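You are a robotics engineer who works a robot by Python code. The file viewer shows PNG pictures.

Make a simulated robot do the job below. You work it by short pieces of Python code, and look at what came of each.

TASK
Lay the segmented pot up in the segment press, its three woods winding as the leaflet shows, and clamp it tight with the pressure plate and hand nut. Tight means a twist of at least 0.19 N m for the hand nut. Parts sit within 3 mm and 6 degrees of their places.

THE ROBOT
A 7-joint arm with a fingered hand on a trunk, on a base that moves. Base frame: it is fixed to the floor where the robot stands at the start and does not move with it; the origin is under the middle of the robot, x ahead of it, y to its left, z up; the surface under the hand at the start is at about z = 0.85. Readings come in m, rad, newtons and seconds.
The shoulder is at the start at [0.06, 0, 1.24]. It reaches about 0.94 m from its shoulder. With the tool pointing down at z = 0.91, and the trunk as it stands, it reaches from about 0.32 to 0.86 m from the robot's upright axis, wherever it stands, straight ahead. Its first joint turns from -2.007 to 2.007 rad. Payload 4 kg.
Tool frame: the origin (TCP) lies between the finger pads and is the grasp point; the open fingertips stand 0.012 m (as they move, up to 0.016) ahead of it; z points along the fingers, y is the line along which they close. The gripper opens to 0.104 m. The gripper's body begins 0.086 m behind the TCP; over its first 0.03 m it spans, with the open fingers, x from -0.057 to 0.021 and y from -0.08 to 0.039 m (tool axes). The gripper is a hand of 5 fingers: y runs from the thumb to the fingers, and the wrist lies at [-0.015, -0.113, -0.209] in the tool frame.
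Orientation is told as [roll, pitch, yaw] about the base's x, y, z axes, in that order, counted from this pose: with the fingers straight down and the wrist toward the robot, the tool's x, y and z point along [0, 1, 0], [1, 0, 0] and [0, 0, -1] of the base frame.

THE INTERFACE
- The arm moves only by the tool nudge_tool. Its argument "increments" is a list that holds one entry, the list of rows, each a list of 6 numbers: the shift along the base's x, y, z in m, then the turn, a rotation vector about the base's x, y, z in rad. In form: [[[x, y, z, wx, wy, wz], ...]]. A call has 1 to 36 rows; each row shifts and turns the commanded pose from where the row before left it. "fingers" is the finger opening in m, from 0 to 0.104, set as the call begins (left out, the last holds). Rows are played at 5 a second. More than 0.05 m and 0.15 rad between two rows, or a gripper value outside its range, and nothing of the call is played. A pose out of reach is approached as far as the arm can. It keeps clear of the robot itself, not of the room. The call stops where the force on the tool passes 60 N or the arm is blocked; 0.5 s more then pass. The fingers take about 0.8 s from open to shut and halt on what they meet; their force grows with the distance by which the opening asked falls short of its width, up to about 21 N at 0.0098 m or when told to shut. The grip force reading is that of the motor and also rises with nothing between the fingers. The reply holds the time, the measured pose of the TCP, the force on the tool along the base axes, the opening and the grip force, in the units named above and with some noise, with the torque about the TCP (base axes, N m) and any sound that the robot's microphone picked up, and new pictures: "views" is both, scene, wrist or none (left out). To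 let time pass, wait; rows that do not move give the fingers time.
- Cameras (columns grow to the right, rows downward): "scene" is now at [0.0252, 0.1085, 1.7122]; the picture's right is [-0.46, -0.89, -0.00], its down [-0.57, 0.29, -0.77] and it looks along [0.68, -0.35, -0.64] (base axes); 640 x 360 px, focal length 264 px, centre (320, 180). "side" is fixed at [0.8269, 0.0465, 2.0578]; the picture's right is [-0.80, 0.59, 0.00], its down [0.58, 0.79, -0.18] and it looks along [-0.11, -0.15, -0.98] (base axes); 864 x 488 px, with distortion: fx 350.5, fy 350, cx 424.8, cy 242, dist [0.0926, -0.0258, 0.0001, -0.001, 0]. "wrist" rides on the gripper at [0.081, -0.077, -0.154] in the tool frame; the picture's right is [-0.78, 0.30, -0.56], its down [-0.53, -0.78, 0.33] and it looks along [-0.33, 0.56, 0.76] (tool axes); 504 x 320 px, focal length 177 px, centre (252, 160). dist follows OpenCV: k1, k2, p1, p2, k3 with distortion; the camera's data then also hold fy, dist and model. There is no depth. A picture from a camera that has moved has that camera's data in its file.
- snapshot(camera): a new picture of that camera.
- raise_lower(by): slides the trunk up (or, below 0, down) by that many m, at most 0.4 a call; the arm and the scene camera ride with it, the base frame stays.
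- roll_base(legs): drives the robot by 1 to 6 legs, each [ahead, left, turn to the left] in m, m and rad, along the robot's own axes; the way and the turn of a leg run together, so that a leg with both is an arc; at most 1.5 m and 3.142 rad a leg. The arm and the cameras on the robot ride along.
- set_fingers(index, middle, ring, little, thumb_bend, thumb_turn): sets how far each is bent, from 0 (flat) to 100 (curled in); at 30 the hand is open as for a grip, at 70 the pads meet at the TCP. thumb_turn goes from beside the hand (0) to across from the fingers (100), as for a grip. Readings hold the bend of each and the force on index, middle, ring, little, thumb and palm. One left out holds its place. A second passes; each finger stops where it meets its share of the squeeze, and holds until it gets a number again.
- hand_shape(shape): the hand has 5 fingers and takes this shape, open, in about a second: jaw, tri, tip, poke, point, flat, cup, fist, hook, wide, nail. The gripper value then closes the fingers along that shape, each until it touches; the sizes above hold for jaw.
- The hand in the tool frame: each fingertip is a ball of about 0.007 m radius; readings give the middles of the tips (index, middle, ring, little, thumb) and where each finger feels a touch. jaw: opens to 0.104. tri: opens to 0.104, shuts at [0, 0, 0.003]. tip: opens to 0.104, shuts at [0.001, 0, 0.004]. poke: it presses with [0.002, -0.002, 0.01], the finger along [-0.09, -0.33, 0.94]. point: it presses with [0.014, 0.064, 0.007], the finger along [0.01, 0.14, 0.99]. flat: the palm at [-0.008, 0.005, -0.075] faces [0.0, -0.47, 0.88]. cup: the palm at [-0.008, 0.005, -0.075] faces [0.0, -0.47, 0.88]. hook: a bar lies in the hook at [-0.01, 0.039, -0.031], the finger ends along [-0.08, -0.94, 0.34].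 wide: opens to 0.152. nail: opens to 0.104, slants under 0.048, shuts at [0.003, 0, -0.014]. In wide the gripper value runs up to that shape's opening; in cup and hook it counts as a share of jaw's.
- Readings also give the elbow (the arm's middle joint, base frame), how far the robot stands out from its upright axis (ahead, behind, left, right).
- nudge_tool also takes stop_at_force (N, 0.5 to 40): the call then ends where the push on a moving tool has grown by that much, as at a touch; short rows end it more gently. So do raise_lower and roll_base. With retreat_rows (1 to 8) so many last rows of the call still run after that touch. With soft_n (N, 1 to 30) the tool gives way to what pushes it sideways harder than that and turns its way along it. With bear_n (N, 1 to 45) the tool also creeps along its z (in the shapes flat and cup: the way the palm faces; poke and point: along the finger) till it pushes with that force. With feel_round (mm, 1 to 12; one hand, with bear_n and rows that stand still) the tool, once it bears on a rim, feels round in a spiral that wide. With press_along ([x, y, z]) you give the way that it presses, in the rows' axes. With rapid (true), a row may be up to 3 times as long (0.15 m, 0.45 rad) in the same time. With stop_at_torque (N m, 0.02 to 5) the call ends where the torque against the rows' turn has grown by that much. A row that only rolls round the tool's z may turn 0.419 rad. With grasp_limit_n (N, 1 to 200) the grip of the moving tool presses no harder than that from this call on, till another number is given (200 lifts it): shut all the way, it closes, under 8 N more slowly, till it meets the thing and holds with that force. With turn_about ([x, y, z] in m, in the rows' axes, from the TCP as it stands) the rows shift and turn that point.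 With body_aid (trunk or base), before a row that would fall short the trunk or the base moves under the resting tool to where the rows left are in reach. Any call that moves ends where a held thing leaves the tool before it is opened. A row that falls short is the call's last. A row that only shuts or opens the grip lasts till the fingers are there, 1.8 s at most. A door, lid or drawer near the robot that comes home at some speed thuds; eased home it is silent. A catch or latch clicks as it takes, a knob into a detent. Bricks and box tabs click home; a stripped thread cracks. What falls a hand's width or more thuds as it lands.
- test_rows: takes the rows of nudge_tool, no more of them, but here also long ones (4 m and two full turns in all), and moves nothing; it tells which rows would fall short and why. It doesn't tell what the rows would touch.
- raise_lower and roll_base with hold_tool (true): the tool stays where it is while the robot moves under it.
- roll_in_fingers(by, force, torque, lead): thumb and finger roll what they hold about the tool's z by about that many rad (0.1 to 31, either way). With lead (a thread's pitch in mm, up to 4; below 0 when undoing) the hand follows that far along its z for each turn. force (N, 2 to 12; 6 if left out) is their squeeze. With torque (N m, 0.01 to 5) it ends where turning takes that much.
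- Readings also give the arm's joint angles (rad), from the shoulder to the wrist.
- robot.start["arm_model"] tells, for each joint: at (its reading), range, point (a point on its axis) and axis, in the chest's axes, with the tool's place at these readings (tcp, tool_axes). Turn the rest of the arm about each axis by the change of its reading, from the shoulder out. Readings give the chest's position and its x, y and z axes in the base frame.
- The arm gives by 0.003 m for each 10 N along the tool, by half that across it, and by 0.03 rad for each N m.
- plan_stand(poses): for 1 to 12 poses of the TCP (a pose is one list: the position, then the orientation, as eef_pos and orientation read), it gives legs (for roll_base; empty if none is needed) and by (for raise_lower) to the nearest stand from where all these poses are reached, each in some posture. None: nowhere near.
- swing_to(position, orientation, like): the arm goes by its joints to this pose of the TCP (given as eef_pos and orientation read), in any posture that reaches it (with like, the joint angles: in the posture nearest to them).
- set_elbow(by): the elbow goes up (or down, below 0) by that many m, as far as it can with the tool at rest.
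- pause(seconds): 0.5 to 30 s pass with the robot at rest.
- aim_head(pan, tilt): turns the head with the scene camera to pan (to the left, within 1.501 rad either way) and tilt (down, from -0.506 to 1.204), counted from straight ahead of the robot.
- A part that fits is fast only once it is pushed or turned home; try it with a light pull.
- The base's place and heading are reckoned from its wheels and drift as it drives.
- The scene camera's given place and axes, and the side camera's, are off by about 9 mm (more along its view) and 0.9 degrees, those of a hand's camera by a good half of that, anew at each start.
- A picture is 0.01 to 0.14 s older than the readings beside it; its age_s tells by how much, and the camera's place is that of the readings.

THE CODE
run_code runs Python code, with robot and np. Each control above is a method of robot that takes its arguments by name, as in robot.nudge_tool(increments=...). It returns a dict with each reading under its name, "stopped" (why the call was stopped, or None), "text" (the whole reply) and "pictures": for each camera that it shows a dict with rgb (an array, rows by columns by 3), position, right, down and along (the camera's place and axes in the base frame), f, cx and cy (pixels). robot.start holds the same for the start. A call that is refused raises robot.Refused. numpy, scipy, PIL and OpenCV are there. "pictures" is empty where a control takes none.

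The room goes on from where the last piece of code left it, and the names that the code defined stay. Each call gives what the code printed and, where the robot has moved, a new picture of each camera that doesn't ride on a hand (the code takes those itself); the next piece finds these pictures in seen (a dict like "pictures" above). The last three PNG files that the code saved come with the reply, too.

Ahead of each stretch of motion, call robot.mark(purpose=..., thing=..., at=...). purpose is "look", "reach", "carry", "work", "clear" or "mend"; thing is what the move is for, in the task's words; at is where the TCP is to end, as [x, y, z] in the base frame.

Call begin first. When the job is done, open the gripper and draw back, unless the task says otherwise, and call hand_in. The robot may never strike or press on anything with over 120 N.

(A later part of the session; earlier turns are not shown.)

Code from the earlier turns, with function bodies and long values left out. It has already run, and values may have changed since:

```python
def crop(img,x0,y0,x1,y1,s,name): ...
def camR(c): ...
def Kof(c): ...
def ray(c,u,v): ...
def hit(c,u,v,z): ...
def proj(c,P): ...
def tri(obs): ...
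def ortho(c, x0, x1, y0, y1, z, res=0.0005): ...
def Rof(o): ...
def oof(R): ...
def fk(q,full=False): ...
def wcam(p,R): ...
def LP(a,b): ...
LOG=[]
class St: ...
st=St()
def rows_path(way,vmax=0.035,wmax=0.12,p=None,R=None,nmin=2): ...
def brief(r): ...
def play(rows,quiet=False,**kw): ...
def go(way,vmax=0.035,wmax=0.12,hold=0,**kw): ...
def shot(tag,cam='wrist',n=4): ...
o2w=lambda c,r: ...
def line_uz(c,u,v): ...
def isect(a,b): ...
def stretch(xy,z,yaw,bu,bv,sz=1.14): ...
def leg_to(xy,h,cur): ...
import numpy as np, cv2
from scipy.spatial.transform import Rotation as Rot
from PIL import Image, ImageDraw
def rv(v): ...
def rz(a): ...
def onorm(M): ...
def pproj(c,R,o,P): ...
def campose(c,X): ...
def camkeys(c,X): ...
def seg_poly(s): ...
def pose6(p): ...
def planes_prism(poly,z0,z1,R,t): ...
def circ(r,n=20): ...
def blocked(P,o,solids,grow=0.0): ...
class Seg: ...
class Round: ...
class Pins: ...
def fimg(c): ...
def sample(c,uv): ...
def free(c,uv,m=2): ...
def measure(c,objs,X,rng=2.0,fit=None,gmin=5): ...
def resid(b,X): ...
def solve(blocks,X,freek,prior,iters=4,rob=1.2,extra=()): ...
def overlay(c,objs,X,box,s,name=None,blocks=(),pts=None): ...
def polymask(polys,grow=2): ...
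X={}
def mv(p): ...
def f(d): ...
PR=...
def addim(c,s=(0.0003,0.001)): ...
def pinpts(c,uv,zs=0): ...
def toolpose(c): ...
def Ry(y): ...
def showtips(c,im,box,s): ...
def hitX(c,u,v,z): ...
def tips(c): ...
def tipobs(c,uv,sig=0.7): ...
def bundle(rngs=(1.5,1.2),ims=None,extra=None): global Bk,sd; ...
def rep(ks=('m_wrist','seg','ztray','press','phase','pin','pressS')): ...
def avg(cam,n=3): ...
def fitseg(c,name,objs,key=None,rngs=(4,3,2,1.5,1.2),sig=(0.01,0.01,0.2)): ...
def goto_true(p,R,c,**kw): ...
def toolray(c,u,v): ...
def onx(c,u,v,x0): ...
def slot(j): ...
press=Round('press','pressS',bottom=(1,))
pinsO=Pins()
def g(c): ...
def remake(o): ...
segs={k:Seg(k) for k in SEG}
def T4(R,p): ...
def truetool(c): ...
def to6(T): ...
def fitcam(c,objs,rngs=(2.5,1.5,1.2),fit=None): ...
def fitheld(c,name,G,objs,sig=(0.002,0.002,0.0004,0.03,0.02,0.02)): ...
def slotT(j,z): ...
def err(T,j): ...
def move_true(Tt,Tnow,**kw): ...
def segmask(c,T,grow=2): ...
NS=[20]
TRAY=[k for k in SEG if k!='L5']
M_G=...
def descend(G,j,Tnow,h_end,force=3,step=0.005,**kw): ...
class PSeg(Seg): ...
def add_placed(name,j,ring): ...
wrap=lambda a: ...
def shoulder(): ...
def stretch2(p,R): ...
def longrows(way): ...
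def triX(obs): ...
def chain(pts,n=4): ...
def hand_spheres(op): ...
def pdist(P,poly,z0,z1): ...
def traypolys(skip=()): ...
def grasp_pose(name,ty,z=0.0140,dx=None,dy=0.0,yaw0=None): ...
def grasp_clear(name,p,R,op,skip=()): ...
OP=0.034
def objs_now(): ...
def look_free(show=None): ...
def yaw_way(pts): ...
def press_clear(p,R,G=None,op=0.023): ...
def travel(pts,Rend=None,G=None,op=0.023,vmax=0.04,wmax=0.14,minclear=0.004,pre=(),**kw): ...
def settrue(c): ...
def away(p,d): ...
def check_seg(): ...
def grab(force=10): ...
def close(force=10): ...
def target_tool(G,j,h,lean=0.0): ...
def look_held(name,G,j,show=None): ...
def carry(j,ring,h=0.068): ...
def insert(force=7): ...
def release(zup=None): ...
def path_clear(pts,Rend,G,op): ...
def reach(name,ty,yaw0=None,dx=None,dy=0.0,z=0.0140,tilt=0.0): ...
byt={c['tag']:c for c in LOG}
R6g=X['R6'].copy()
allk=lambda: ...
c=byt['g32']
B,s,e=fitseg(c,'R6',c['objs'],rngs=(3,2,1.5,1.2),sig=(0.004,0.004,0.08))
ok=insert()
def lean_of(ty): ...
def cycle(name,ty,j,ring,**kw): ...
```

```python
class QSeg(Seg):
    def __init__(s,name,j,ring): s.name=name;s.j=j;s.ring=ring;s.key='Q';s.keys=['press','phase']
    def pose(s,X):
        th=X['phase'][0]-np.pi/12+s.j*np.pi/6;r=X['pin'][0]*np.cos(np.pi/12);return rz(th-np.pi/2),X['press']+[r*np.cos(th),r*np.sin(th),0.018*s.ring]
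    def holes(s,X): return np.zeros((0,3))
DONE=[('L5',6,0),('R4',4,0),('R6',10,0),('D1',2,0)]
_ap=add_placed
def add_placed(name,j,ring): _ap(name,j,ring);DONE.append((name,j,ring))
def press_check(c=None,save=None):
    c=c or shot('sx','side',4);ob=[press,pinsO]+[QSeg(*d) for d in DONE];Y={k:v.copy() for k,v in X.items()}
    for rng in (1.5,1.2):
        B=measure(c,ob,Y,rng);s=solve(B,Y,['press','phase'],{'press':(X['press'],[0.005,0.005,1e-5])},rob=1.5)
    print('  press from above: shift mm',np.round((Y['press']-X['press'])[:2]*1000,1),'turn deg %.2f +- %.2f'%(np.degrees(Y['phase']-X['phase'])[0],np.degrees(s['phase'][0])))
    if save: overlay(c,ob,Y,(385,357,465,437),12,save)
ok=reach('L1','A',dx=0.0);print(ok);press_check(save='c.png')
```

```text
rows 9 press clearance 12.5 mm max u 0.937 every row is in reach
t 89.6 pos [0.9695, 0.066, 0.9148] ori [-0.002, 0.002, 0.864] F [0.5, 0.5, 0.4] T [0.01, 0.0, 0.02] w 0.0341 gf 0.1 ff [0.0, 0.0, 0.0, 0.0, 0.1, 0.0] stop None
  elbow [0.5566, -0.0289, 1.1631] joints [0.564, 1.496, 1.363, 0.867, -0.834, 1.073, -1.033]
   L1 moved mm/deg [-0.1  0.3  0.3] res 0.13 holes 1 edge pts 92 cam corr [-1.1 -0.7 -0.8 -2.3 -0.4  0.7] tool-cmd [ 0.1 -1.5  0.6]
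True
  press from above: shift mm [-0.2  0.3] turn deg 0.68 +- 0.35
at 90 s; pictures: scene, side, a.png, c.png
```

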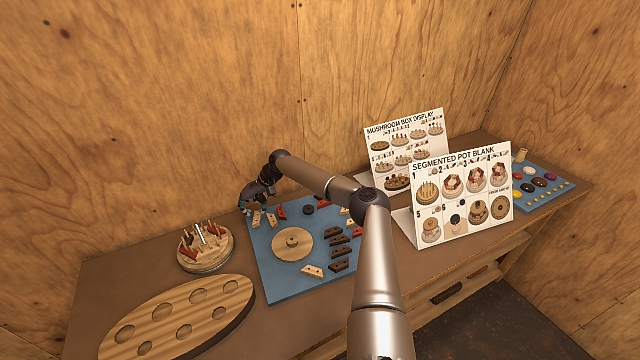

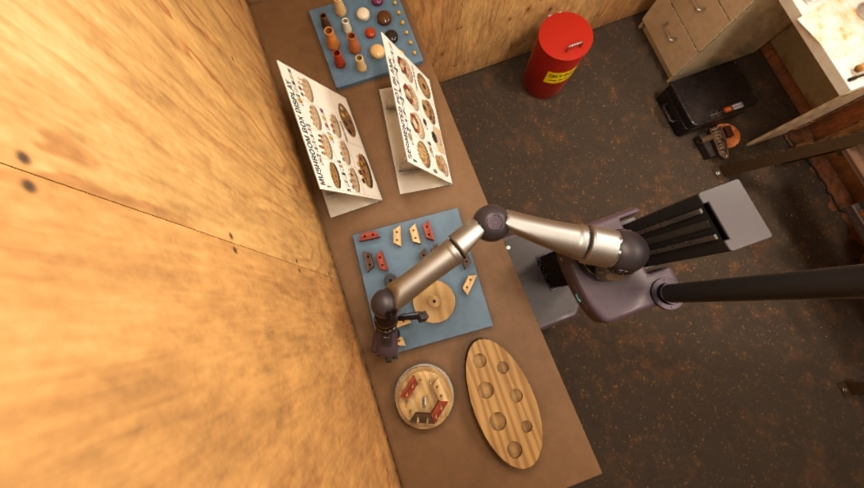

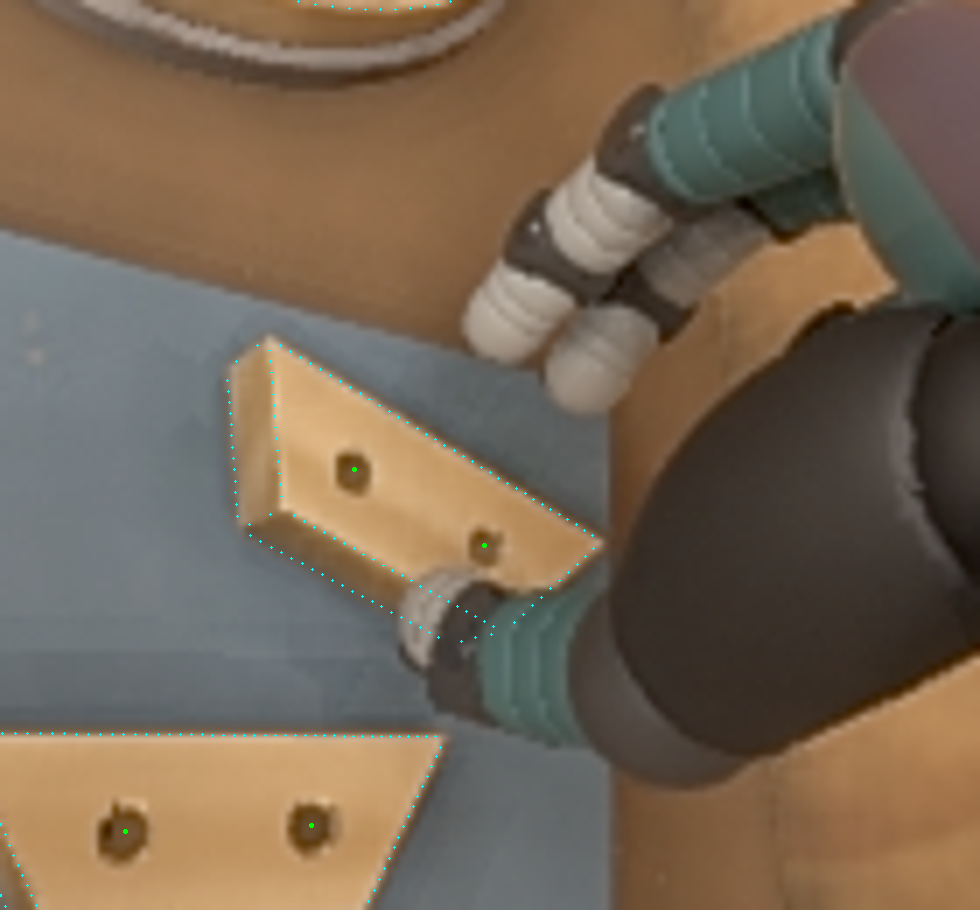

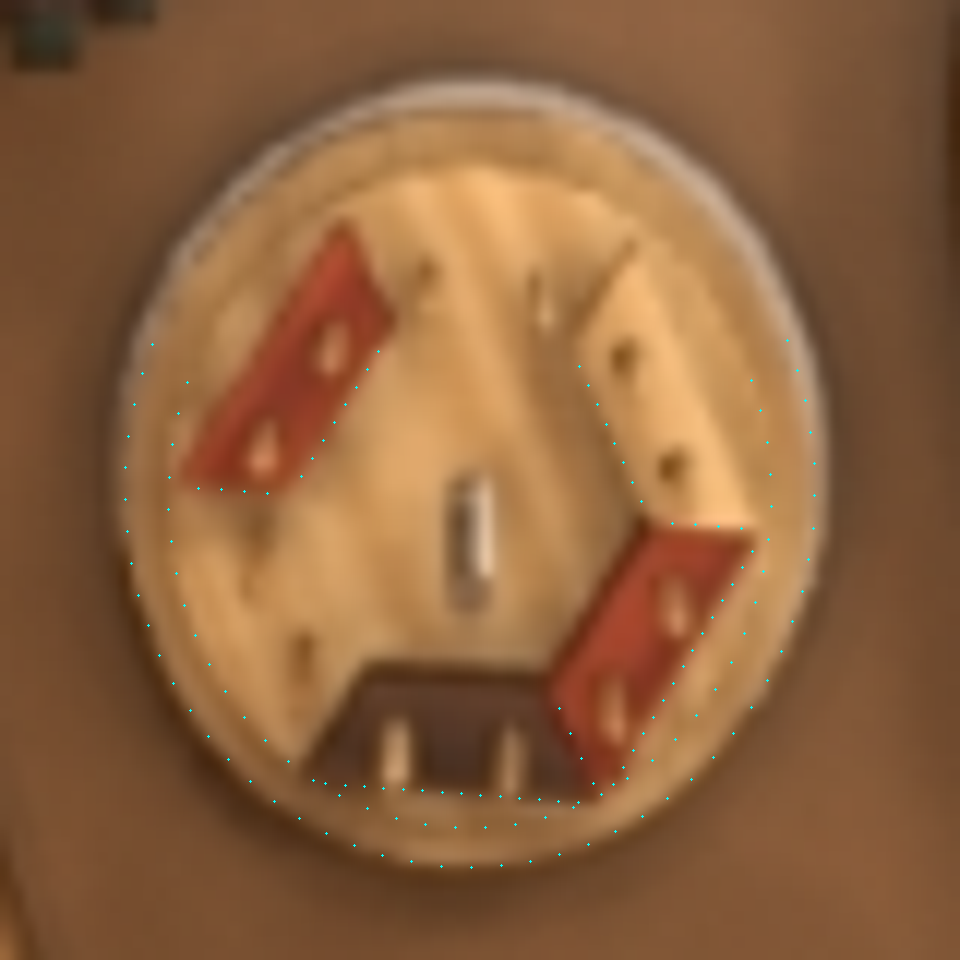

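```python
def resume(j,ring,start='grab'):
    steps=[('grab',grab),('carry',lambda:carry(j,ring)),('insert',insert),('release',release)];i=[s for s,f in steps].index(start)
    for step,f in steps[i:]:
        if not f(): print('HALT at',step);return False
    print('done',st.gp['name']);return True
resume(0,0)
```

```text
clearance {'thumb-L2': np.float64(3.5)}
t 91.6 pos [0.9694, 0.0673, 0.8823] ori [0.0, -0.004, 0.872] F [0.1, 0.0, -0.5] T [0.01, 0.0, -0.02] w 0.0341 gf 0.1 ff [0.0, 0.0, 0.0, 0.0, 0.1, 0.0] stop None
t 93.3 pos [0.9695, 0.0673, 0.8824] ori [0.0, -0.007, 0.871] F [-0.2, 1.0, 0.1] T [0.01, 0.01, 0.0] w 0.0204 gf 9.8 ff [4.9, 4.4, 0.1, 0.1, 9.3, 0.0] stop None
   touch [[0.0092, 0.0115, 0.0045], [-0.0085, 0.0109, 0.004], None, None, [0.0004, -0.0141, 0.0028]]
   in hand [-0.7 -1.2 14.1] turn 0.7 res 0.17 holes 2
  rows 11 press clearance 10.8 mm max u 0.998 every row is in reach
t 96.8 pos [1.0455, 0.2485, 0.9695] ori [0.0, -0.004, -0.205] F [-0.6, -0.4, 0.5] T [0.01, -0.02, -0.02] w 0.0204 gf 9.9 ff [4.9, 4.4, 0.0, 0.0, 9.2, 0.0] stop None
  holes off (along,out) mm [[-1.39, -0.37], [-1.38, -0.32]] bottom over base 67.8 yaw -0.11 tilt [-0.66 -0.49]
  cam corr [-0.4  0.6  0.3 -3.5  2.   4.7] in hand [-0.7 -1.7 13.7] holes seen 2 res 0.18 pins 0.18 tool-cmd [0.1 0.3 0.1]
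t 100.1 pos [1.0464, 0.246, 0.9136] ori [0.004, -0.007, -0.206] F [0.2, 3.5, 1.4] T [0.0, 0.04, -0.02] w 0.0197 gf 9.8 ff [4.5, 4.5, 0.0, 0.1, 8.9, 0.0] stop None
  holes off (along,out) mm [[0.93, -0.06], [0.95, 0.57]] bottom over base 13.9 yaw -1.29 tilt [ 0.85 -1.65]
  cam corr [ 0.6  0.  -1.1 -0.4  4.5  4.1] in hand [-0.8 -1.9 13.5] holes seen 1 res 0.27 pins 0.18 tool-cmd [ 0.4 -0.7  0.8]
t 101.9 pos [1.0481, 0.244, 1.0054] ori [0.004, -0.007, -0.206] F [-0.2, 0.2, -0.3] T [0.0, -0.01, 0.01] w 0.0347 gf 0.0 ff [0.0, 0.1, 0.0, 0.0, 0.0, 0.0] stop None
   placed off mm/deg [ 0.2  0.5  1.2 -0.1 -0.8 -0.3] res 0.18 pts 74
done L1
at 102 s; pictures: scene, side, b.png, c.png
```

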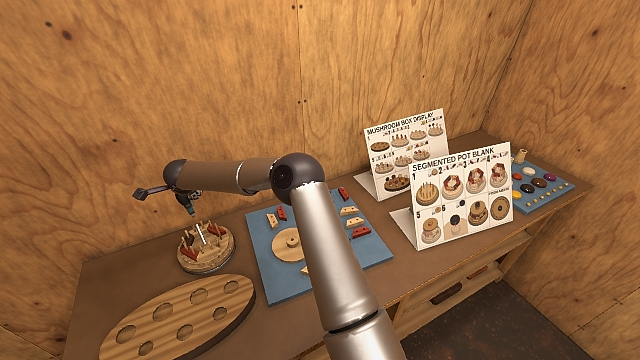

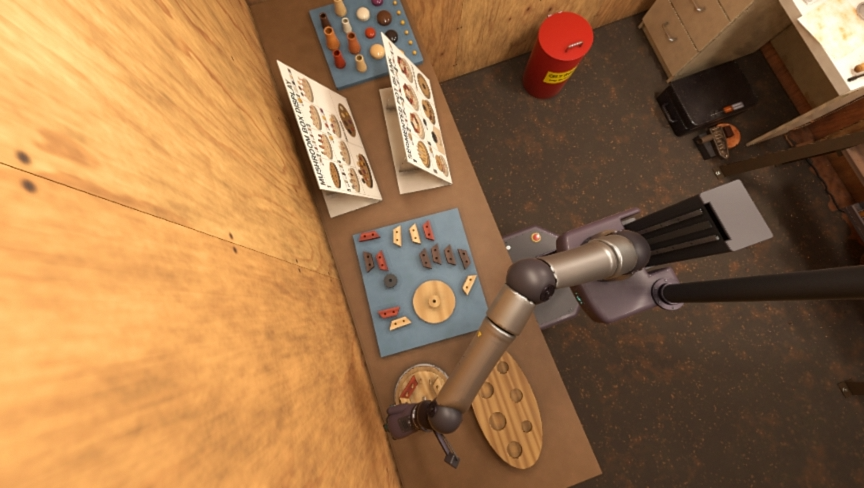

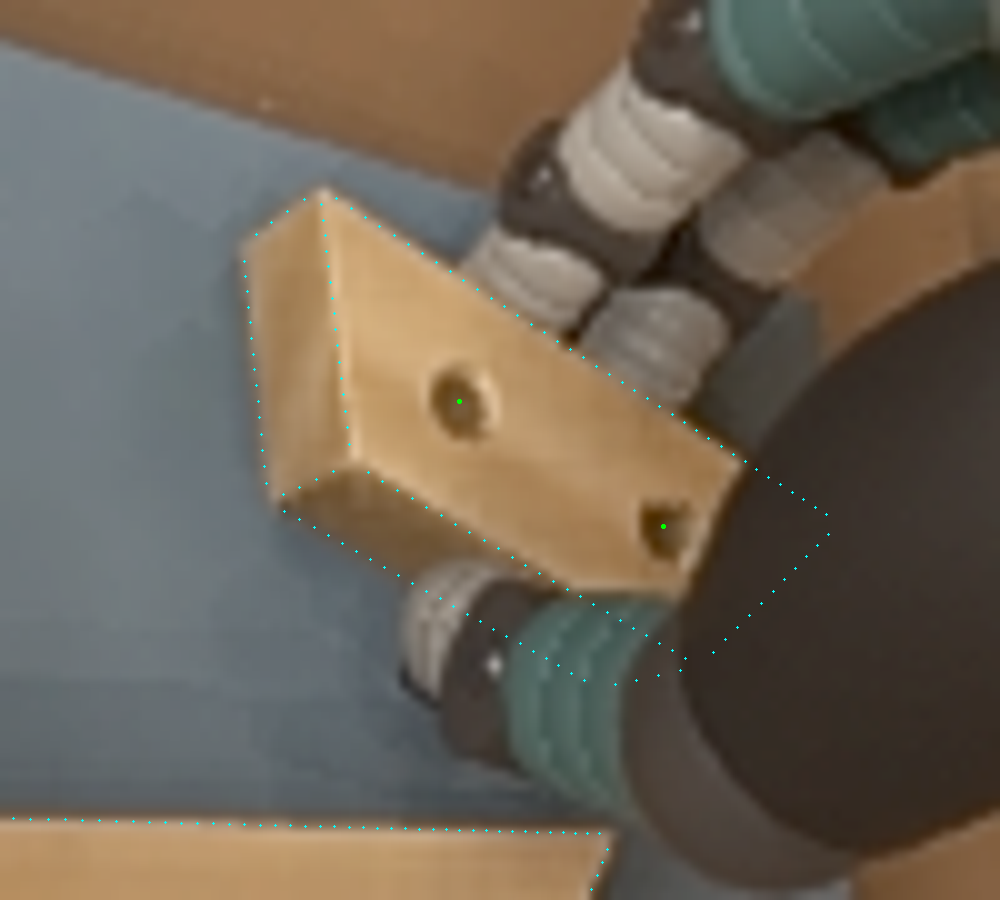

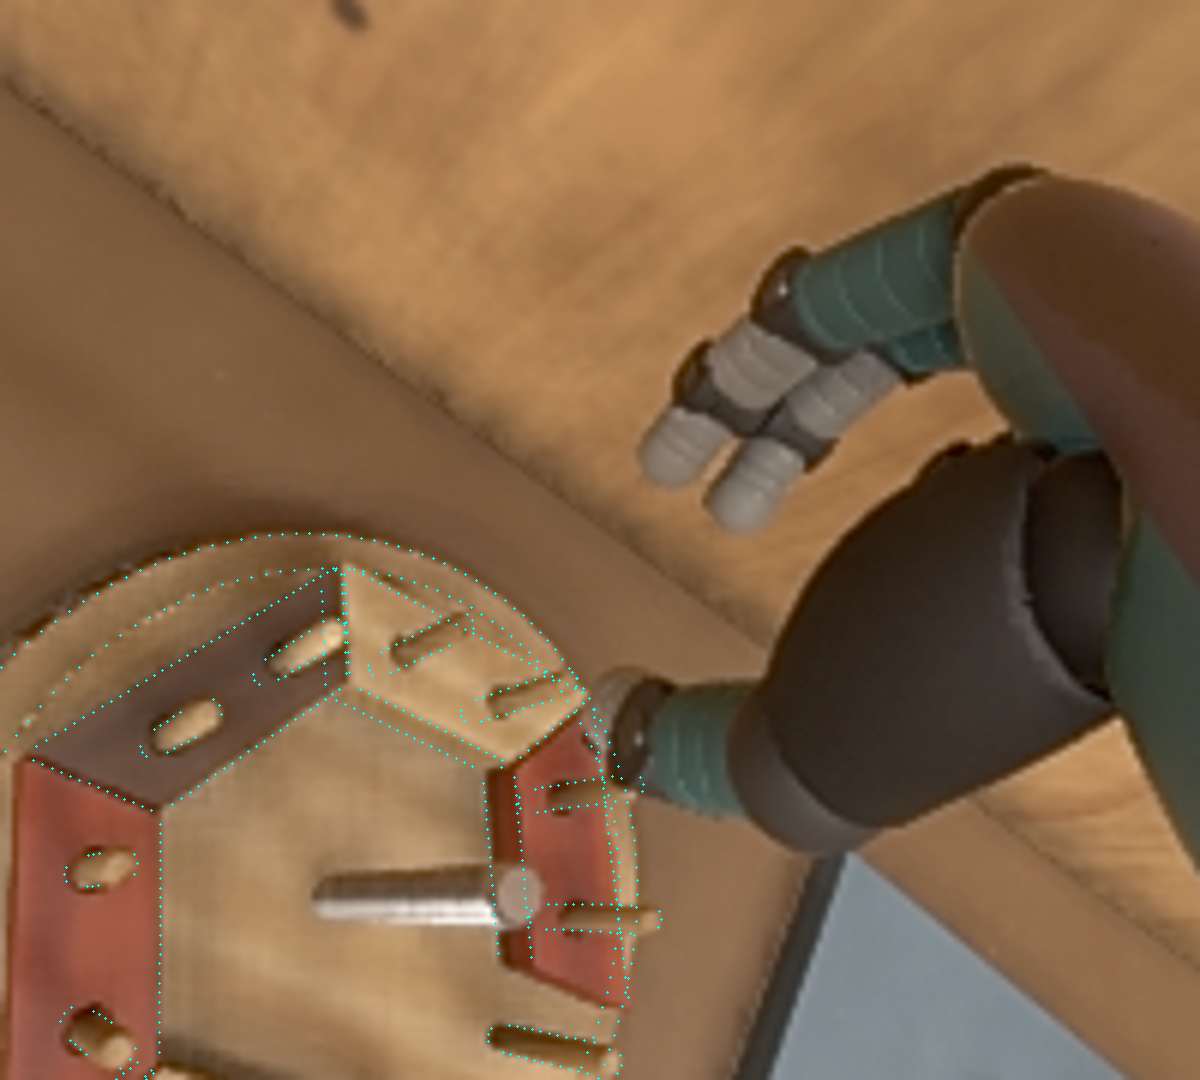

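```python
def refresh(n=3,apply=True):
    cs=[c for c in LOG if c['cam']=='wrist' and c['tag'][0] in 'fh' and 'objs' in c][-n:];old=(X['press'].copy(),X['phase'].copy());Y={k:v.copy() for k,v in X.items()}
    dn={d[0]:d for d in DONE}
    for rng in (1.5,1.2):
        B=[b for c in cs for b in measure(c,[QSeg(*dn[o.name]) if type(o).__name__=='PSeg' else o for o in c['objs']],Y,rng)]
        pr=dict(PR);pr['press']=(old[0],[0.001,0.001,1e-4]);pr['phase']=(old[1],[0.02])
        s=solve(B,Y,['press','phase']+['n_'+c['tag'] for c in cs],pr,iters=2,rob=1.5)
    print('  press shift mm',np.round((Y['press']-old[0])*1000,1),'turn deg %.2f +- %.2f'%(np.degrees(Y['phase']-old[1])[0],np.degrees(s['phase'][0])),[np.round(Y['n_'+c['tag']]*1000,1).tolist() for c in cs])
    if apply:
        for k in ['press','phase']+['n_'+c['tag'] for c in cs]: X[k]=Y[k]
        for nm,j,rg in DONE: X['P'+nm]=to6(slotT(j,X['press'][2]+0.018*rg))
        settrue(st.c)
refresh(3)
for dx in (0.003,0.005):
    for dy in (-0.002,-0.003):
        p,R,y=grasp_pose('D3','B',dx=dx,dy=dy);print(dx,dy,grasp_clear('D3',p,R,OP))
ok=reach('D3','B',dy=-0.003);print(ok)
```

```text
press shift mm [-0.  -0.3 -0.1] turn deg 0.34 +- 0.05 [[0.0, 0.8, 0.5, -2.9, 0.0, 2.4], [1.2, 0.3, -1.0, 0.8, 1.3, 0.7], [-1.1, 0.3, 0.1, -1.5, 0.1, -0.4]]
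0.003 -0.002 {'thumb-D4': np.float64(-5.3)}
0.003 -0.003 {'thumb-D4': np.float64(-4.5)}
0.005 -0.002 {'thumb-D4': np.float64(-5.1)}
0.005 -0.003 {'thumb-D4': np.float64(-4.2)}
  rows 14 press clearance 21.8 mm max u 0.998 every row is in reach
t 106.0 pos [0.7337, -0.0955, 0.9151] ori [0.003, -0.003, -0.323] F [0.1, 0.3, -0.2] T [0.02, -0.01, -0.02] w 0.0347 gf 0.0 ff [0.0, 0.1, 0.1, 0.0, 0.0, 0.0] stop None
  elbow [0.3753, -0.021, 1.3713] joints [1.091, 0.845, 0.745, 1.838, -1.264, 0.159, 0.56]
   D3 moved mm/deg [ 0.4  0.  -0.1] res 0.07 holes 1 edge pts 86 cam corr [ 0.6  0.3 -0.   0.5 -2.6 -1.4] tool-cmd [ 0.5 -2.8 -0.8]
True
at 106 s; pictures: scene, side, a.png
```

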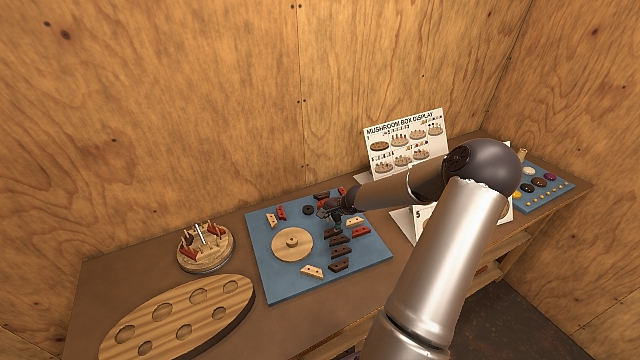

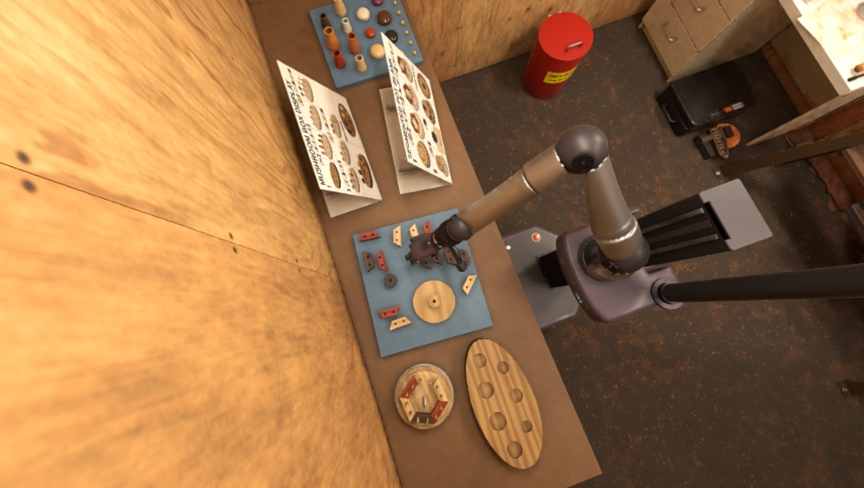

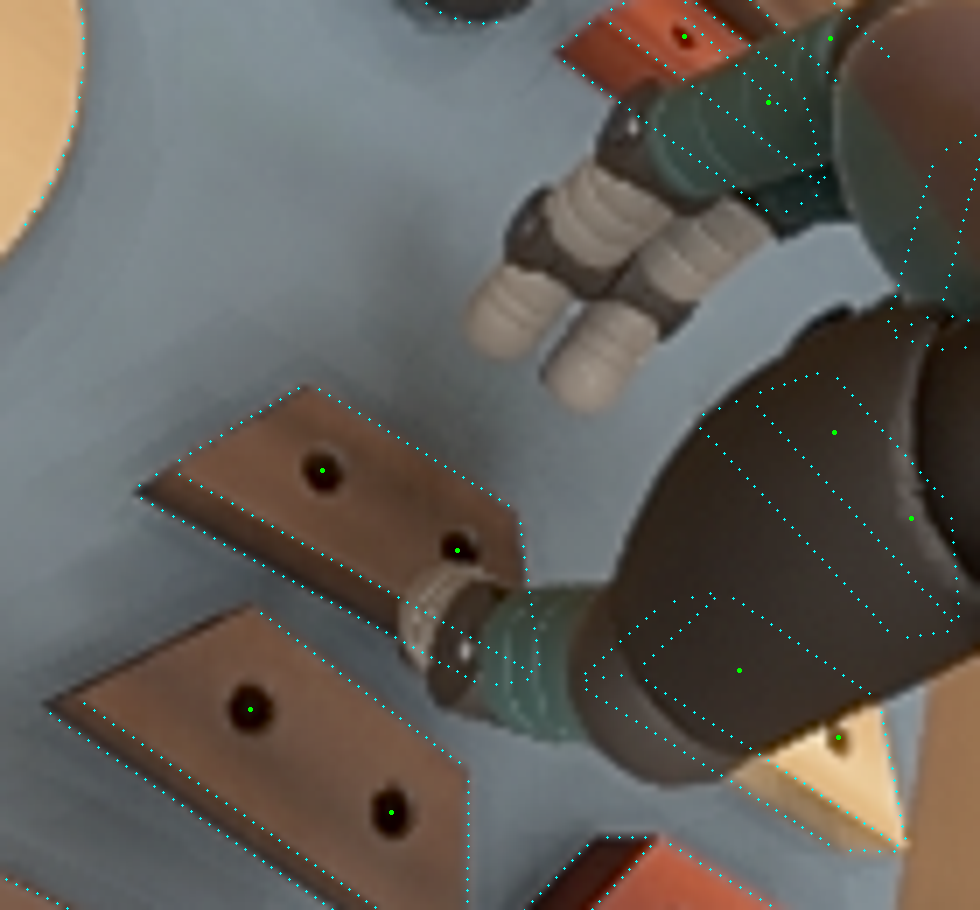

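```python
def thumb_gap(name,p,R):
    P=(R@[0,-0.0245,0.003]+p)[None];pol=traypolys();own=pdist(P*[1,1,0],*pol[name][:1],0,1)[0]
    oth=min((pdist(P*[1,1,0],v[0],0,1)[0],k) for k,v in pol.items() if k!=name);return own,oth
def grab(force=10):
    k=st.gp;name=k['name'];p,R,y=grasp_pose(name,k['ty'],k['z'],k['dx'],k['dy'],k['yaw0']);R=R@rv([0,k['tilt'],0])
    cl=grasp_clear(name,p,R,OP);need=-min([v for kk,v in cl.items() if kk.startswith('thumb')]+[0])/1000;ty_=R[:,1]*[1,1,0]
    own,(oth,on)=thumb_gap(name,p,R);print('   clearance',cl,'thumb to own %.1f, to %s %.1f'%(own*1000,on,oth*1000))
    p1=p.copy();p2=p.copy()
    if need>0:
        p1=p+ty_*np.clip((own-oth)/2,-0.003,own-0.0078);p2=p+ty_*(need/0.85+0.0005);print('   entry %.1f end %.1f'%((p1-p)@ty_*1000,(p2-p)@ty_*1000))
    Tn=st.true;d=p1-Tn[:3,3];w=Rot.from_matrix(R@Tn[:3,:3].T).as_rotvec();H=-d[2]-0.006;e=p2-p1
    rows=[[d[0]*.6,d[1]*.6,-H*.3,*(w*.6)],[d[0]*.4,d[1]*.4,-H*.3,*(w*.4)],[0,0,-H*.22,0,0,0],[0,0,-H*.18,0,0,0],[e[0]*.6,e[1]*.6,-0.0035,0,0,0],[e[0]*.4,e[1]*.4,-0.0025,0,0,0]]
    r=play([[float(v) for v in x] for x in rows],stop_at_force=5)
    if r['stopped'] or max(r['finger forces'])>2: 
        c=look_free(show=(180,120,340,260));settrue(c);print('   not down?',st.true[:3,3]-p);return False
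    return close(force)
def close(force=10):
    name=st.gp['name']
    r=play([[0.]*6],fingers=0.0,grasp_limit_n=force);print('   touch',r.get('touch'));t=r.get('touch')
    NS[0]+=1;c=shot('g%d'%NS[0]);addim(c,(0.0008,0.002));c['mask']=M_G;c['objs']=objs_now()
    near=[k for k in TRAY if k!=name and np.linalg.norm(X[k][:2]-X[name][:2])<0.055]
    fitcam(c,c['objs'],fit=[o.name for o in c['objs'] if o.name!=name and o.name not in near]);settrue(c)
    yc=((t[0][1]+t[1][1])/2+t[4][1])/2-0.0005 if t and t[0] and t[1] and t[4] else -0.0013
    Gq=np.linalg.inv(st.true)@T4(*segs[name].pose(X));sh=st.true[:3,:3]@[0,yc-Gq[1,3],0];X[name][:2]+=sh[:2]
    B,s,e=fitseg(c,name,c['objs'],rngs=(3,2,1.5,1.2),sig=(0.004,0.004,0.08));nh=sum(len(b['pt'])//2 for b in B if b.get('hole'))
    st.G=np.linalg.inv(st.true)@T4(*segs[name].pose(X));st.c=c
    print('   in hand',np.round(st.G[:3,3]*1000,1),'turn',np.round(np.degrees(np.arctan2(st.G[1,0],abs(st.G[0,0]))),1),'res %.2f'%e,'holes',nh)
    for k in near:
        old=X[k].copy()
        try: B2,s2,e2=fitseg(c,k,c['objs'],rngs=(4,2.5,1.5),sig=(0.003,0.003,0.06));print('   neighbour',k,np.round((X[k]-old)*[1000,1000,57.3],1),'%.2f'%e2)
        except Exception as ex: X[k]=old
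    overlay(g(c),c['objs'],X,(190,140,310,260),8,'b.png');f=r['finger forces']
    return nh>=1 and e<0.3 and min(f[0],f[1])>1.5 and f[4]>5 and 0.016<r['gripper_width']<0.027
ok=grab();print(ok)
```

```text
clearance {'thumb-D4': np.float64(-4.1)} thumb to own 8.0, to D4 7.4
   entry 0.2 end 5.3
t 108.5 pos [0.7374, -0.0925, 0.8826] ori [0.003, -0.002, -0.323] F [0.1, 0.9, 0.3] T [-0.02, 0.0, 0.0] w 0.0347 gf 0.0 ff [0.0, 0.0, 0.1, 0.1, 0.0, 0.1] stop None
t 109.8 pos [0.7373, -0.0924, 0.8826] ori [0.003, -0.002, -0.323] F [1.1, -0.3, -0.4] T [0.0, 0.01, 0.02] w 0.0212 gf 9.7 ff [4.7, 3.8, 0.0, 0.0, 8.5, 0.0] stop None
   touch [[0.0086, 0.0132, 0.004], [-0.0092, 0.0127, 0.004], None, None, [-0.0003, -0.0127, 0.0029]]
   in hand [ 1.8  0.2 14.7] turn -0.7 res 0.18 holes 2
   neighbour D4 [-2.3  1.2  1.4] 0.10
True
at 110 s; pictures: scene, side, b.png
```

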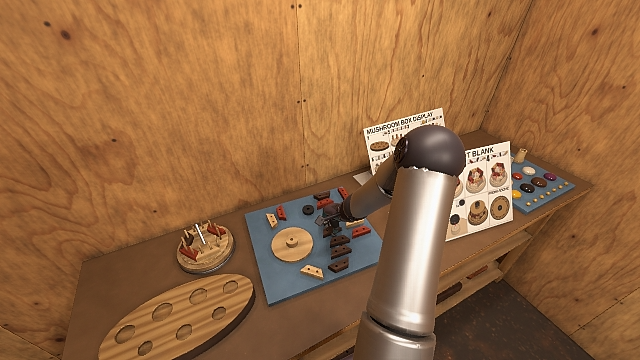

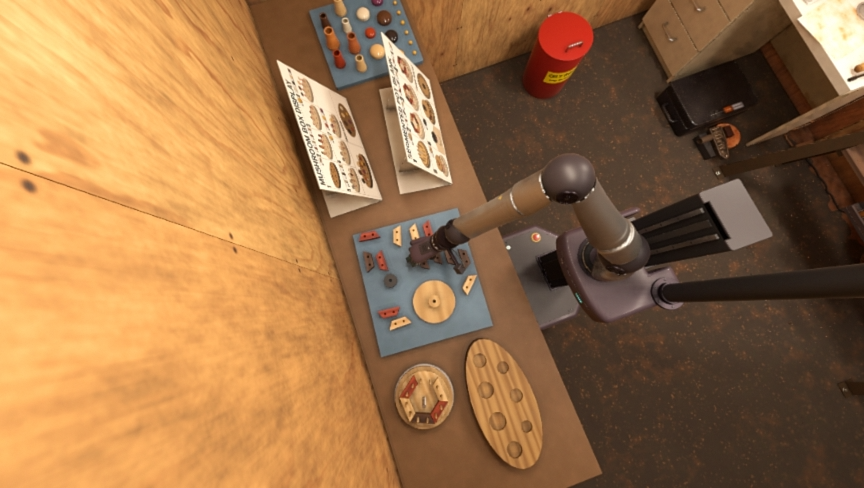

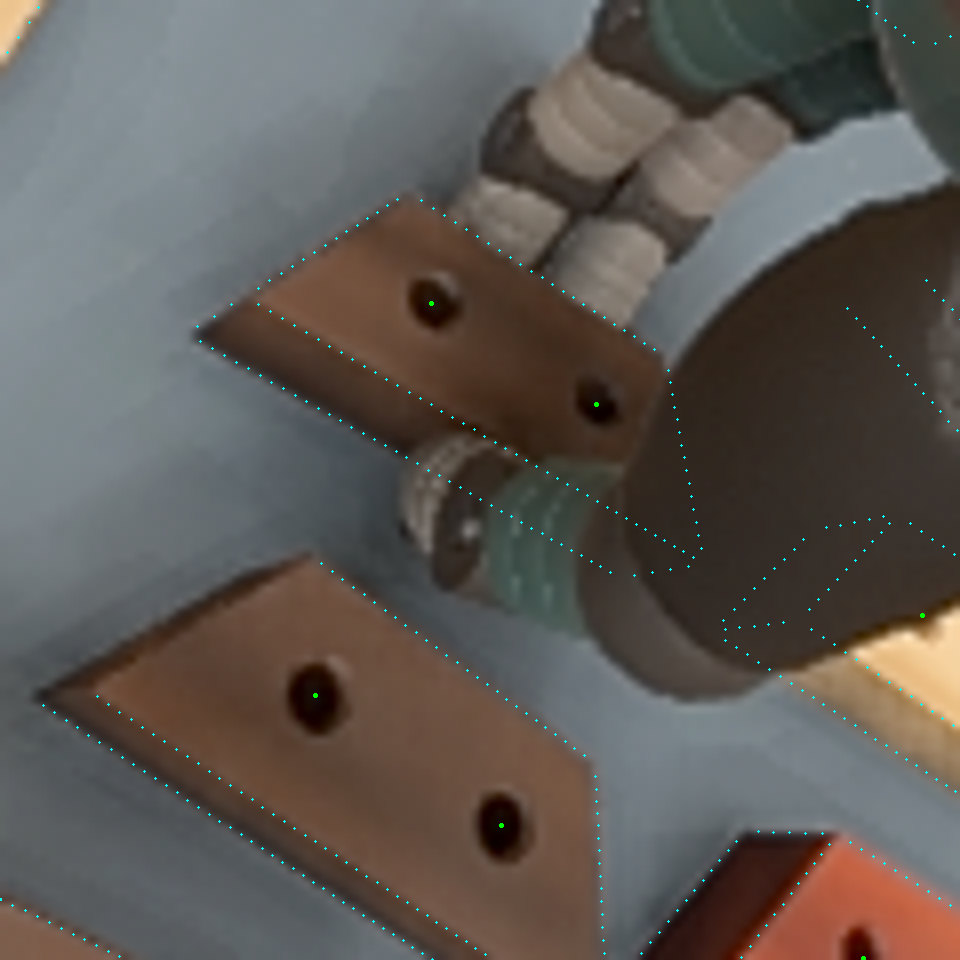

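```python
def lean_of(ty):
    if ty=='A': return 0.0
    return -np.radians(np.clip(1.0+0.35*(4-st.G[0,3]*1000)-0.5*(st.G[1,3]*1000+0.5),0.8,2.4))
print(np.degrees(lean_of('B')))
resume(8,0,'carry')
```

```text
-1.4061457505733173
  rows 12 press clearance 9.0 mm max u 0.887 every row is in reach
t 112.8 pos [0.9593, 0.2147, 0.9692] ori [-0.001, -0.026, 0.833] F [0.4, 0.1, 0.0] T [0.0, -0.02, 0.0] w 0.0207 gf 9.7 ff [4.8, 4.0, 0.0, 0.0, 8.9, 0.1] stop None
  holes off (along,out) mm [[0.62, 1.41], [0.62, 1.29]] bottom over base 66.9 yaw 0.26 tilt [-0.27 -0.38]
  cam corr [-0.8  0.7 -0.7 -3.  -2.5 -0.8] in hand [ 1.9 -0.3 15. ] holes seen 2 res 0.12 pins 0.18 tool-cmd [-0.9 -0.9 -0.9]
t 116.0 pos [0.9608, 0.2173, 0.9198] ori [-0.002, -0.039, 0.834] F [-3.1, 1.4, 5.6] T [-0.02, 0.01, -0.02] w 0.0212 gf 10.6 ff [4.7, 5.3, 0.0, 0.0, 10.0, 0.0] stop None
  holes off (along,out) mm [[-1.52, -0.63], [-1.51, -1.19]] bottom over base 16.4 yaw 1.15 tilt [-1.51  0.28]
  cam corr [ 0.3 -0.4 -0.1 -1.7  0.1 -0.4] in hand [ 0.3 -0.2 15. ] holes seen 0 res 0.07 pins 0.22 tool-cmd [-0.5 -0.3  2.5]
HALT at insert
at 116 s; pictures: scene, side, c.png
```

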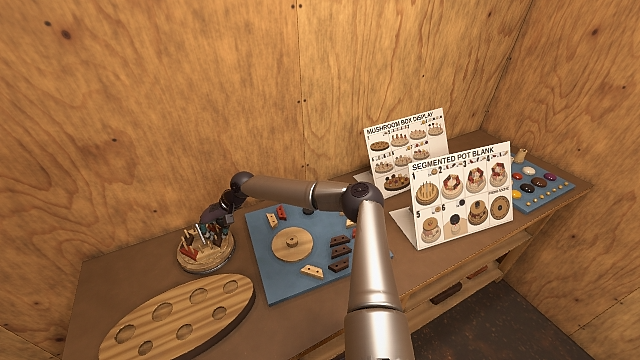

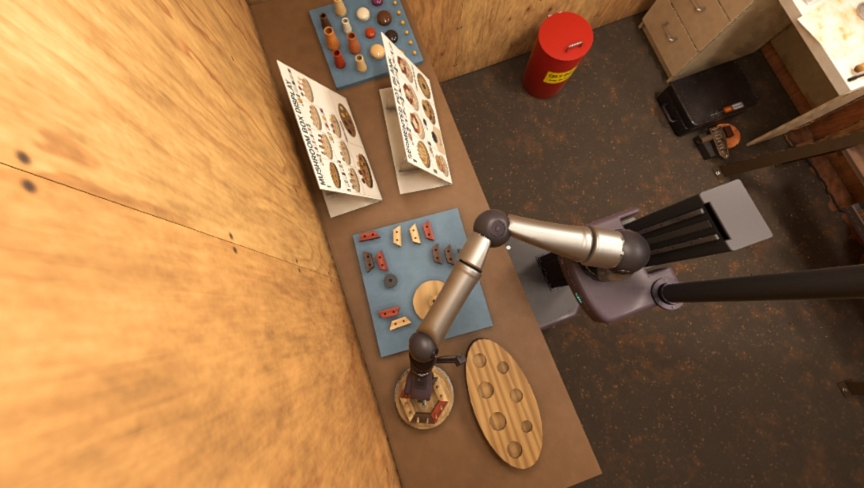

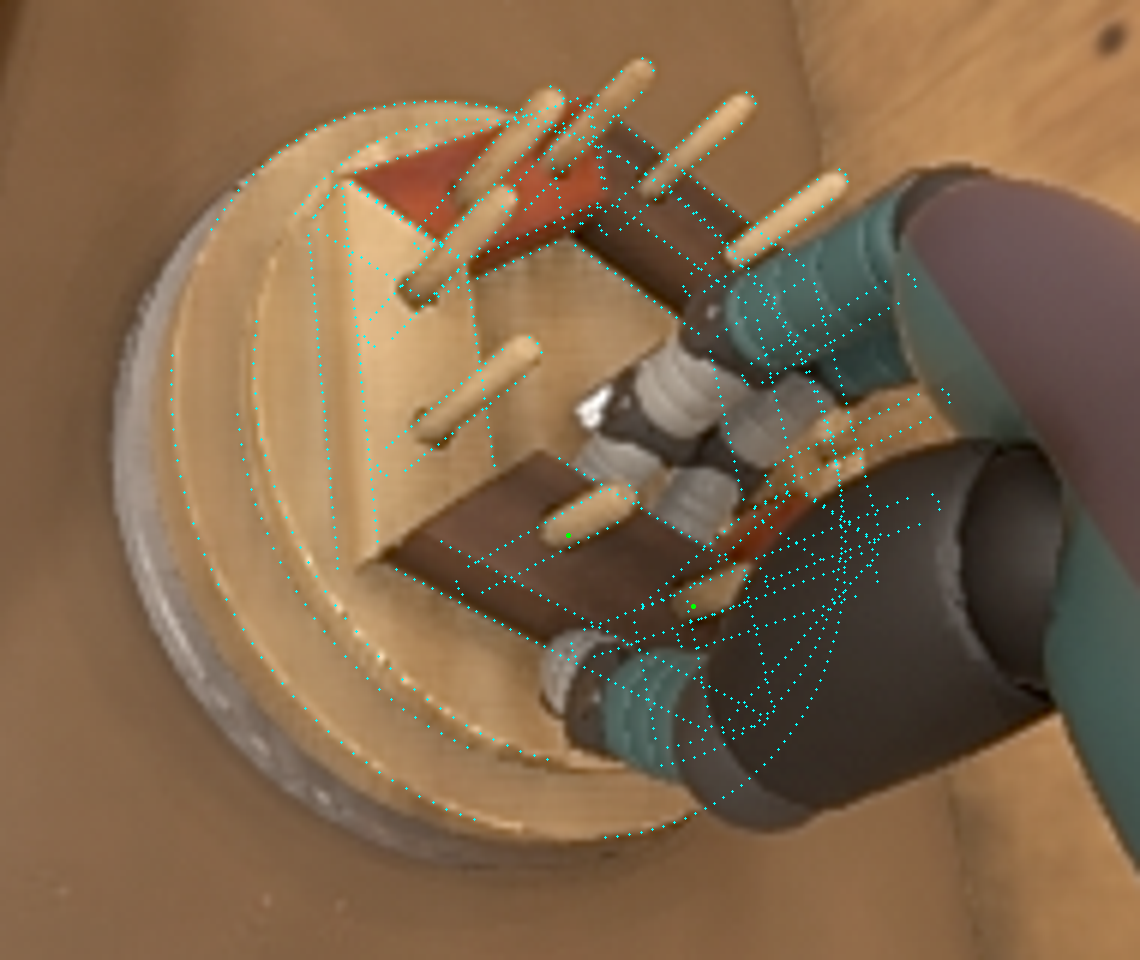

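```python
Rt=st.true[:3,:3];d=Rt@np.array([0.0009,-0.0005,0])
r=play([[float(d[0]),float(d[1]),0.0005,0,0,0],[0,0,-0.001,0,0,0],[0,0,-0.001,0,0,0],[0.]*6,[0.]*6],stop_at_force=5);print(r.get('mean force'))
c,G2,T,e=look_held('D3',st.G2,8,show=(150,90,340,250))
```

```text
t 117.2 pos [0.9599, 0.2167, 0.9179] ori [-0.002, -0.039, 0.834] F [-2.8, 2.0, 5.8] T [0.0, 0.0, -0.04] w 0.0217 gf 9.8 ff [4.9, 5.4, 0.1, 0.1, 10.1, 0.0] stop None
[-2.25, 1.73, 7.07]
  holes off (along,out) mm [[-0.08, -0.9], [-0.08, -1.5]] bottom over base 15.9 yaw 1.25 tilt [-1.77  0.1 ]
  cam corr [-0.9 -0.   0.7 -2.9 -1.6 -0.4] in hand [ 1.9  0.  14.9] holes seen 0 res 0.11 pins 0.23 tool-cmd [ 0.7 -0.6  3.4]
at 117 s; pictures: scene, side, c.png
```

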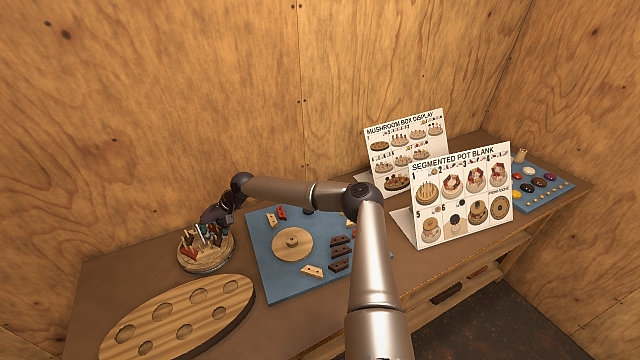

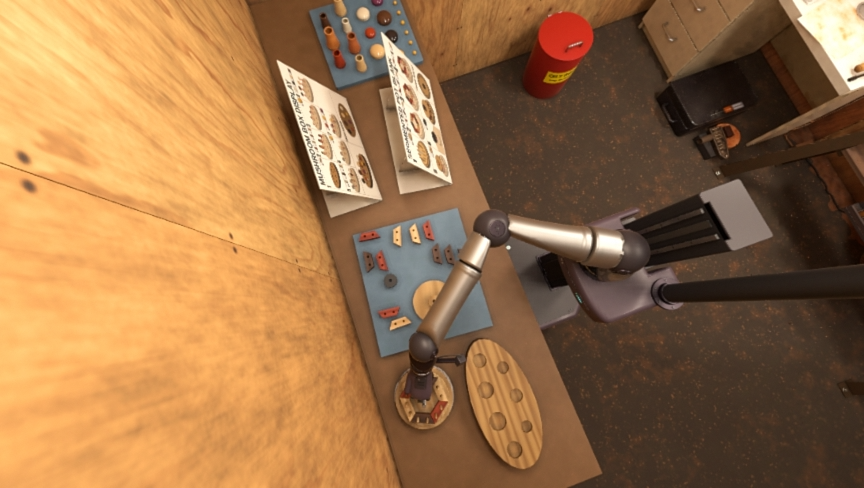

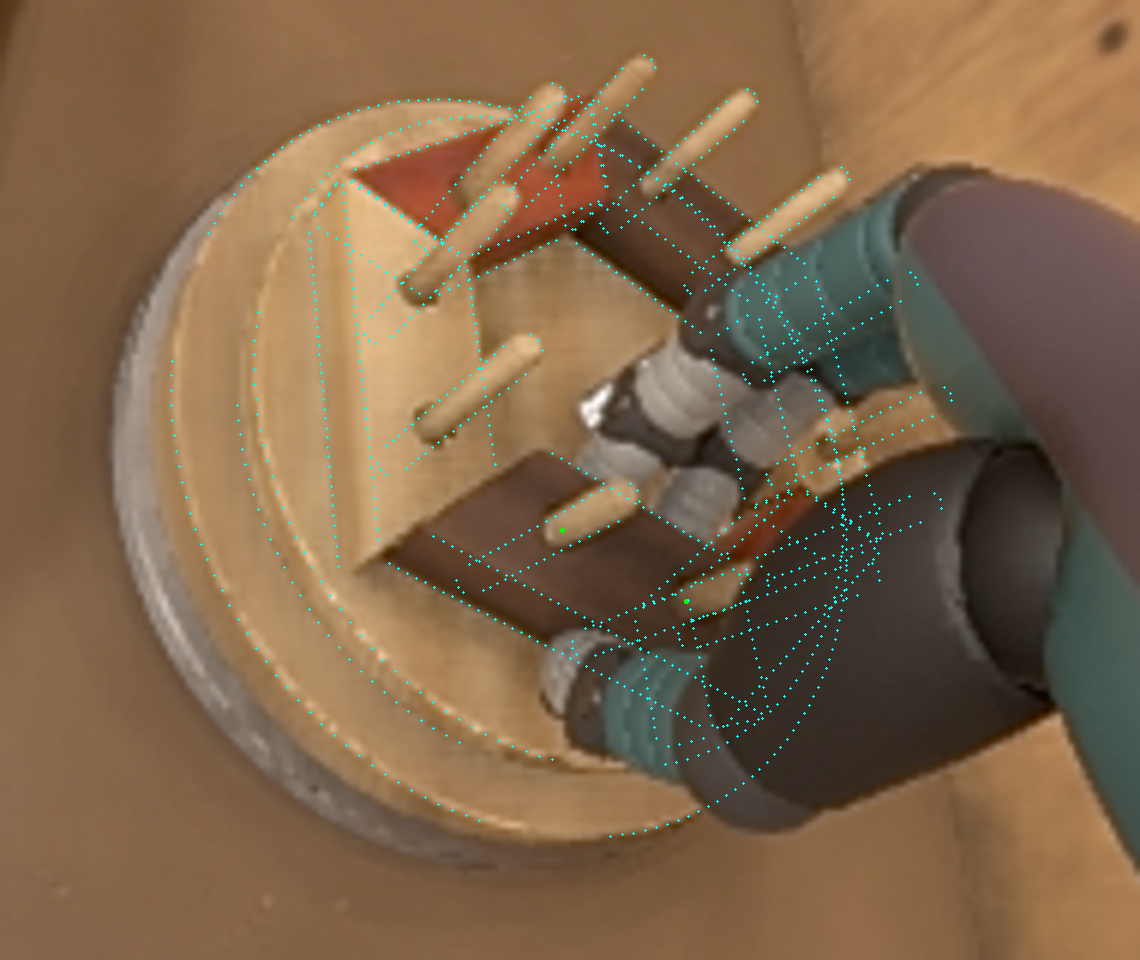

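```python
robot.mark(purpose='mend',thing='dark segment',at=[0.959,0.216,0.916])
Rt=st.true[:3,:3];d=Rt@np.array([0.0005,-0.0012,0]);w=Rt[:,0]*np.radians(0.8)
r=play([[float(d[0]),float(d[1]),0.0042,*map(float,w)],[0.]*6,[0.]*6]);print(r.get('mean force'),Rt.T@r['mean force'],r['touch'])
c,G2,T,e=look_held('D3',st.G2,8,show=(190,130,310,230))
```

```text
t 118.0 pos [0.9611, 0.2162, 0.9205] ori [0.001, -0.028, 0.832] F [2.2, 3.0, -1.0] T [0.02, -0.02, -0.01] w 0.0216 gf 9.4 ff [5.6, 5.5, 0.1, 0.0, 8.1, 0.0] stop None
[0.9, 2.35, 0.82] [ 0.915   2.3728 -0.733 ] [[0.0094, 0.0114, 0.0043], [-0.0095, 0.0126, 0.0024], None, None, [0.0004, -0.0122, 0.0036]]
  holes off (along,out) mm [[0.69, -0.53], [0.69, -0.93]] bottom over base 16.5 yaw 0.82 tilt [-1.07  0.07]
  cam corr [ 0.4  0.5 -0.7 -1.3 -0.5  0.9] in hand [ 2.4  0.1 15. ] holes seen 0 res 0.12 pins 0.20 tool-cmd [ 1.4 -0.2 -0.1]
at 118 s; pictures: scene, side, c.png
```

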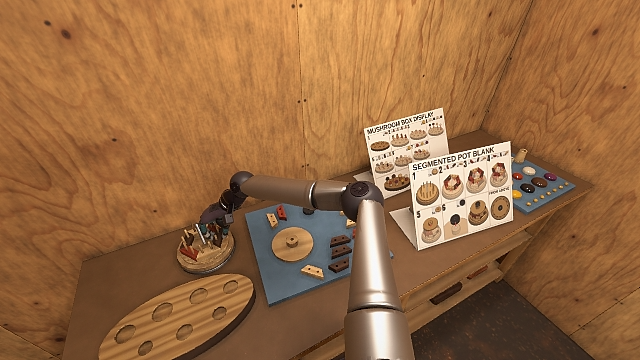

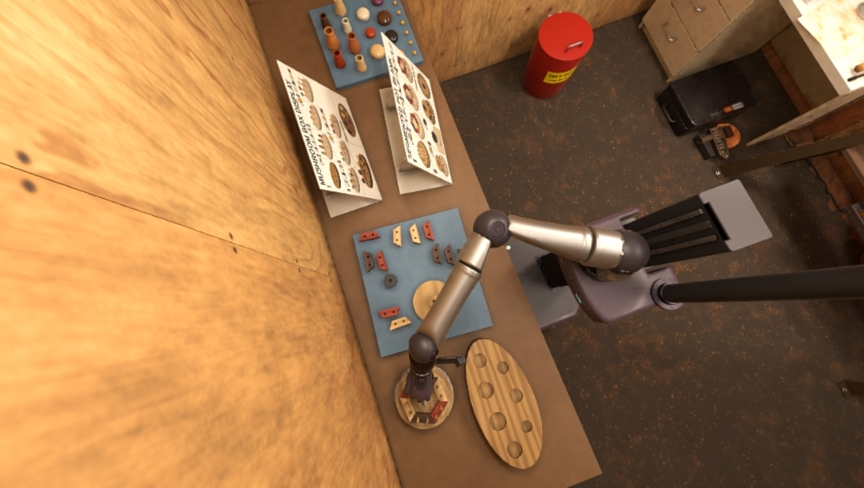

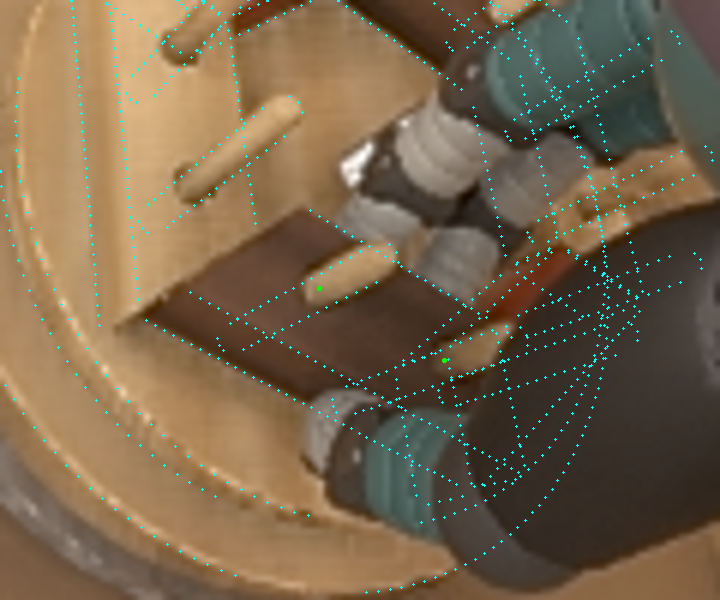

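```python
r=play([[0,0,-0.0015,0,0,0]]*4+[[0.]*6]*2,stop_at_force=6);print(r.get('mean force'),r['touch'])
c,G2,T,e=look_held('D3',st.G2,8,show=(190,130,310,230))
```

```text
t 119.6 pos [0.9599, 0.2164, 0.918] ori [-0.002, -0.031, 0.827] F [0.6, 2.5, 0.3] T [0.0, -0.01, -0.02] w 0.0218 gf 9.7 ff [6.0, 4.7, 0.1, 0.0, 8.6, 0.0] stop stopped in row 5: the force on the tool changed by as much as was asked; the commanded pose now lies on the row's line, as far along as the tool got
None [[0.0089, 0.0119, 0.0034], [-0.0085, 0.0132, 0.003], None, None, [0.0, -0.0118, 0.0035]]
  holes off (along,out) mm [[-1.17, -0.95], [-1.16, -1.44]] bottom over base 15.6 yaw 1.02 tilt [-1.39  0.06]
  cam corr [-0.2  0.4  0.8 -2.7 -0.8 -0.5] in hand [ 0.7  0.8 14.9] holes seen 0 res 0.11 pins 0.18 tool-cmd [-0.8 -2.   0.2]
at 120 s; pictures: scene, side, c.png
```

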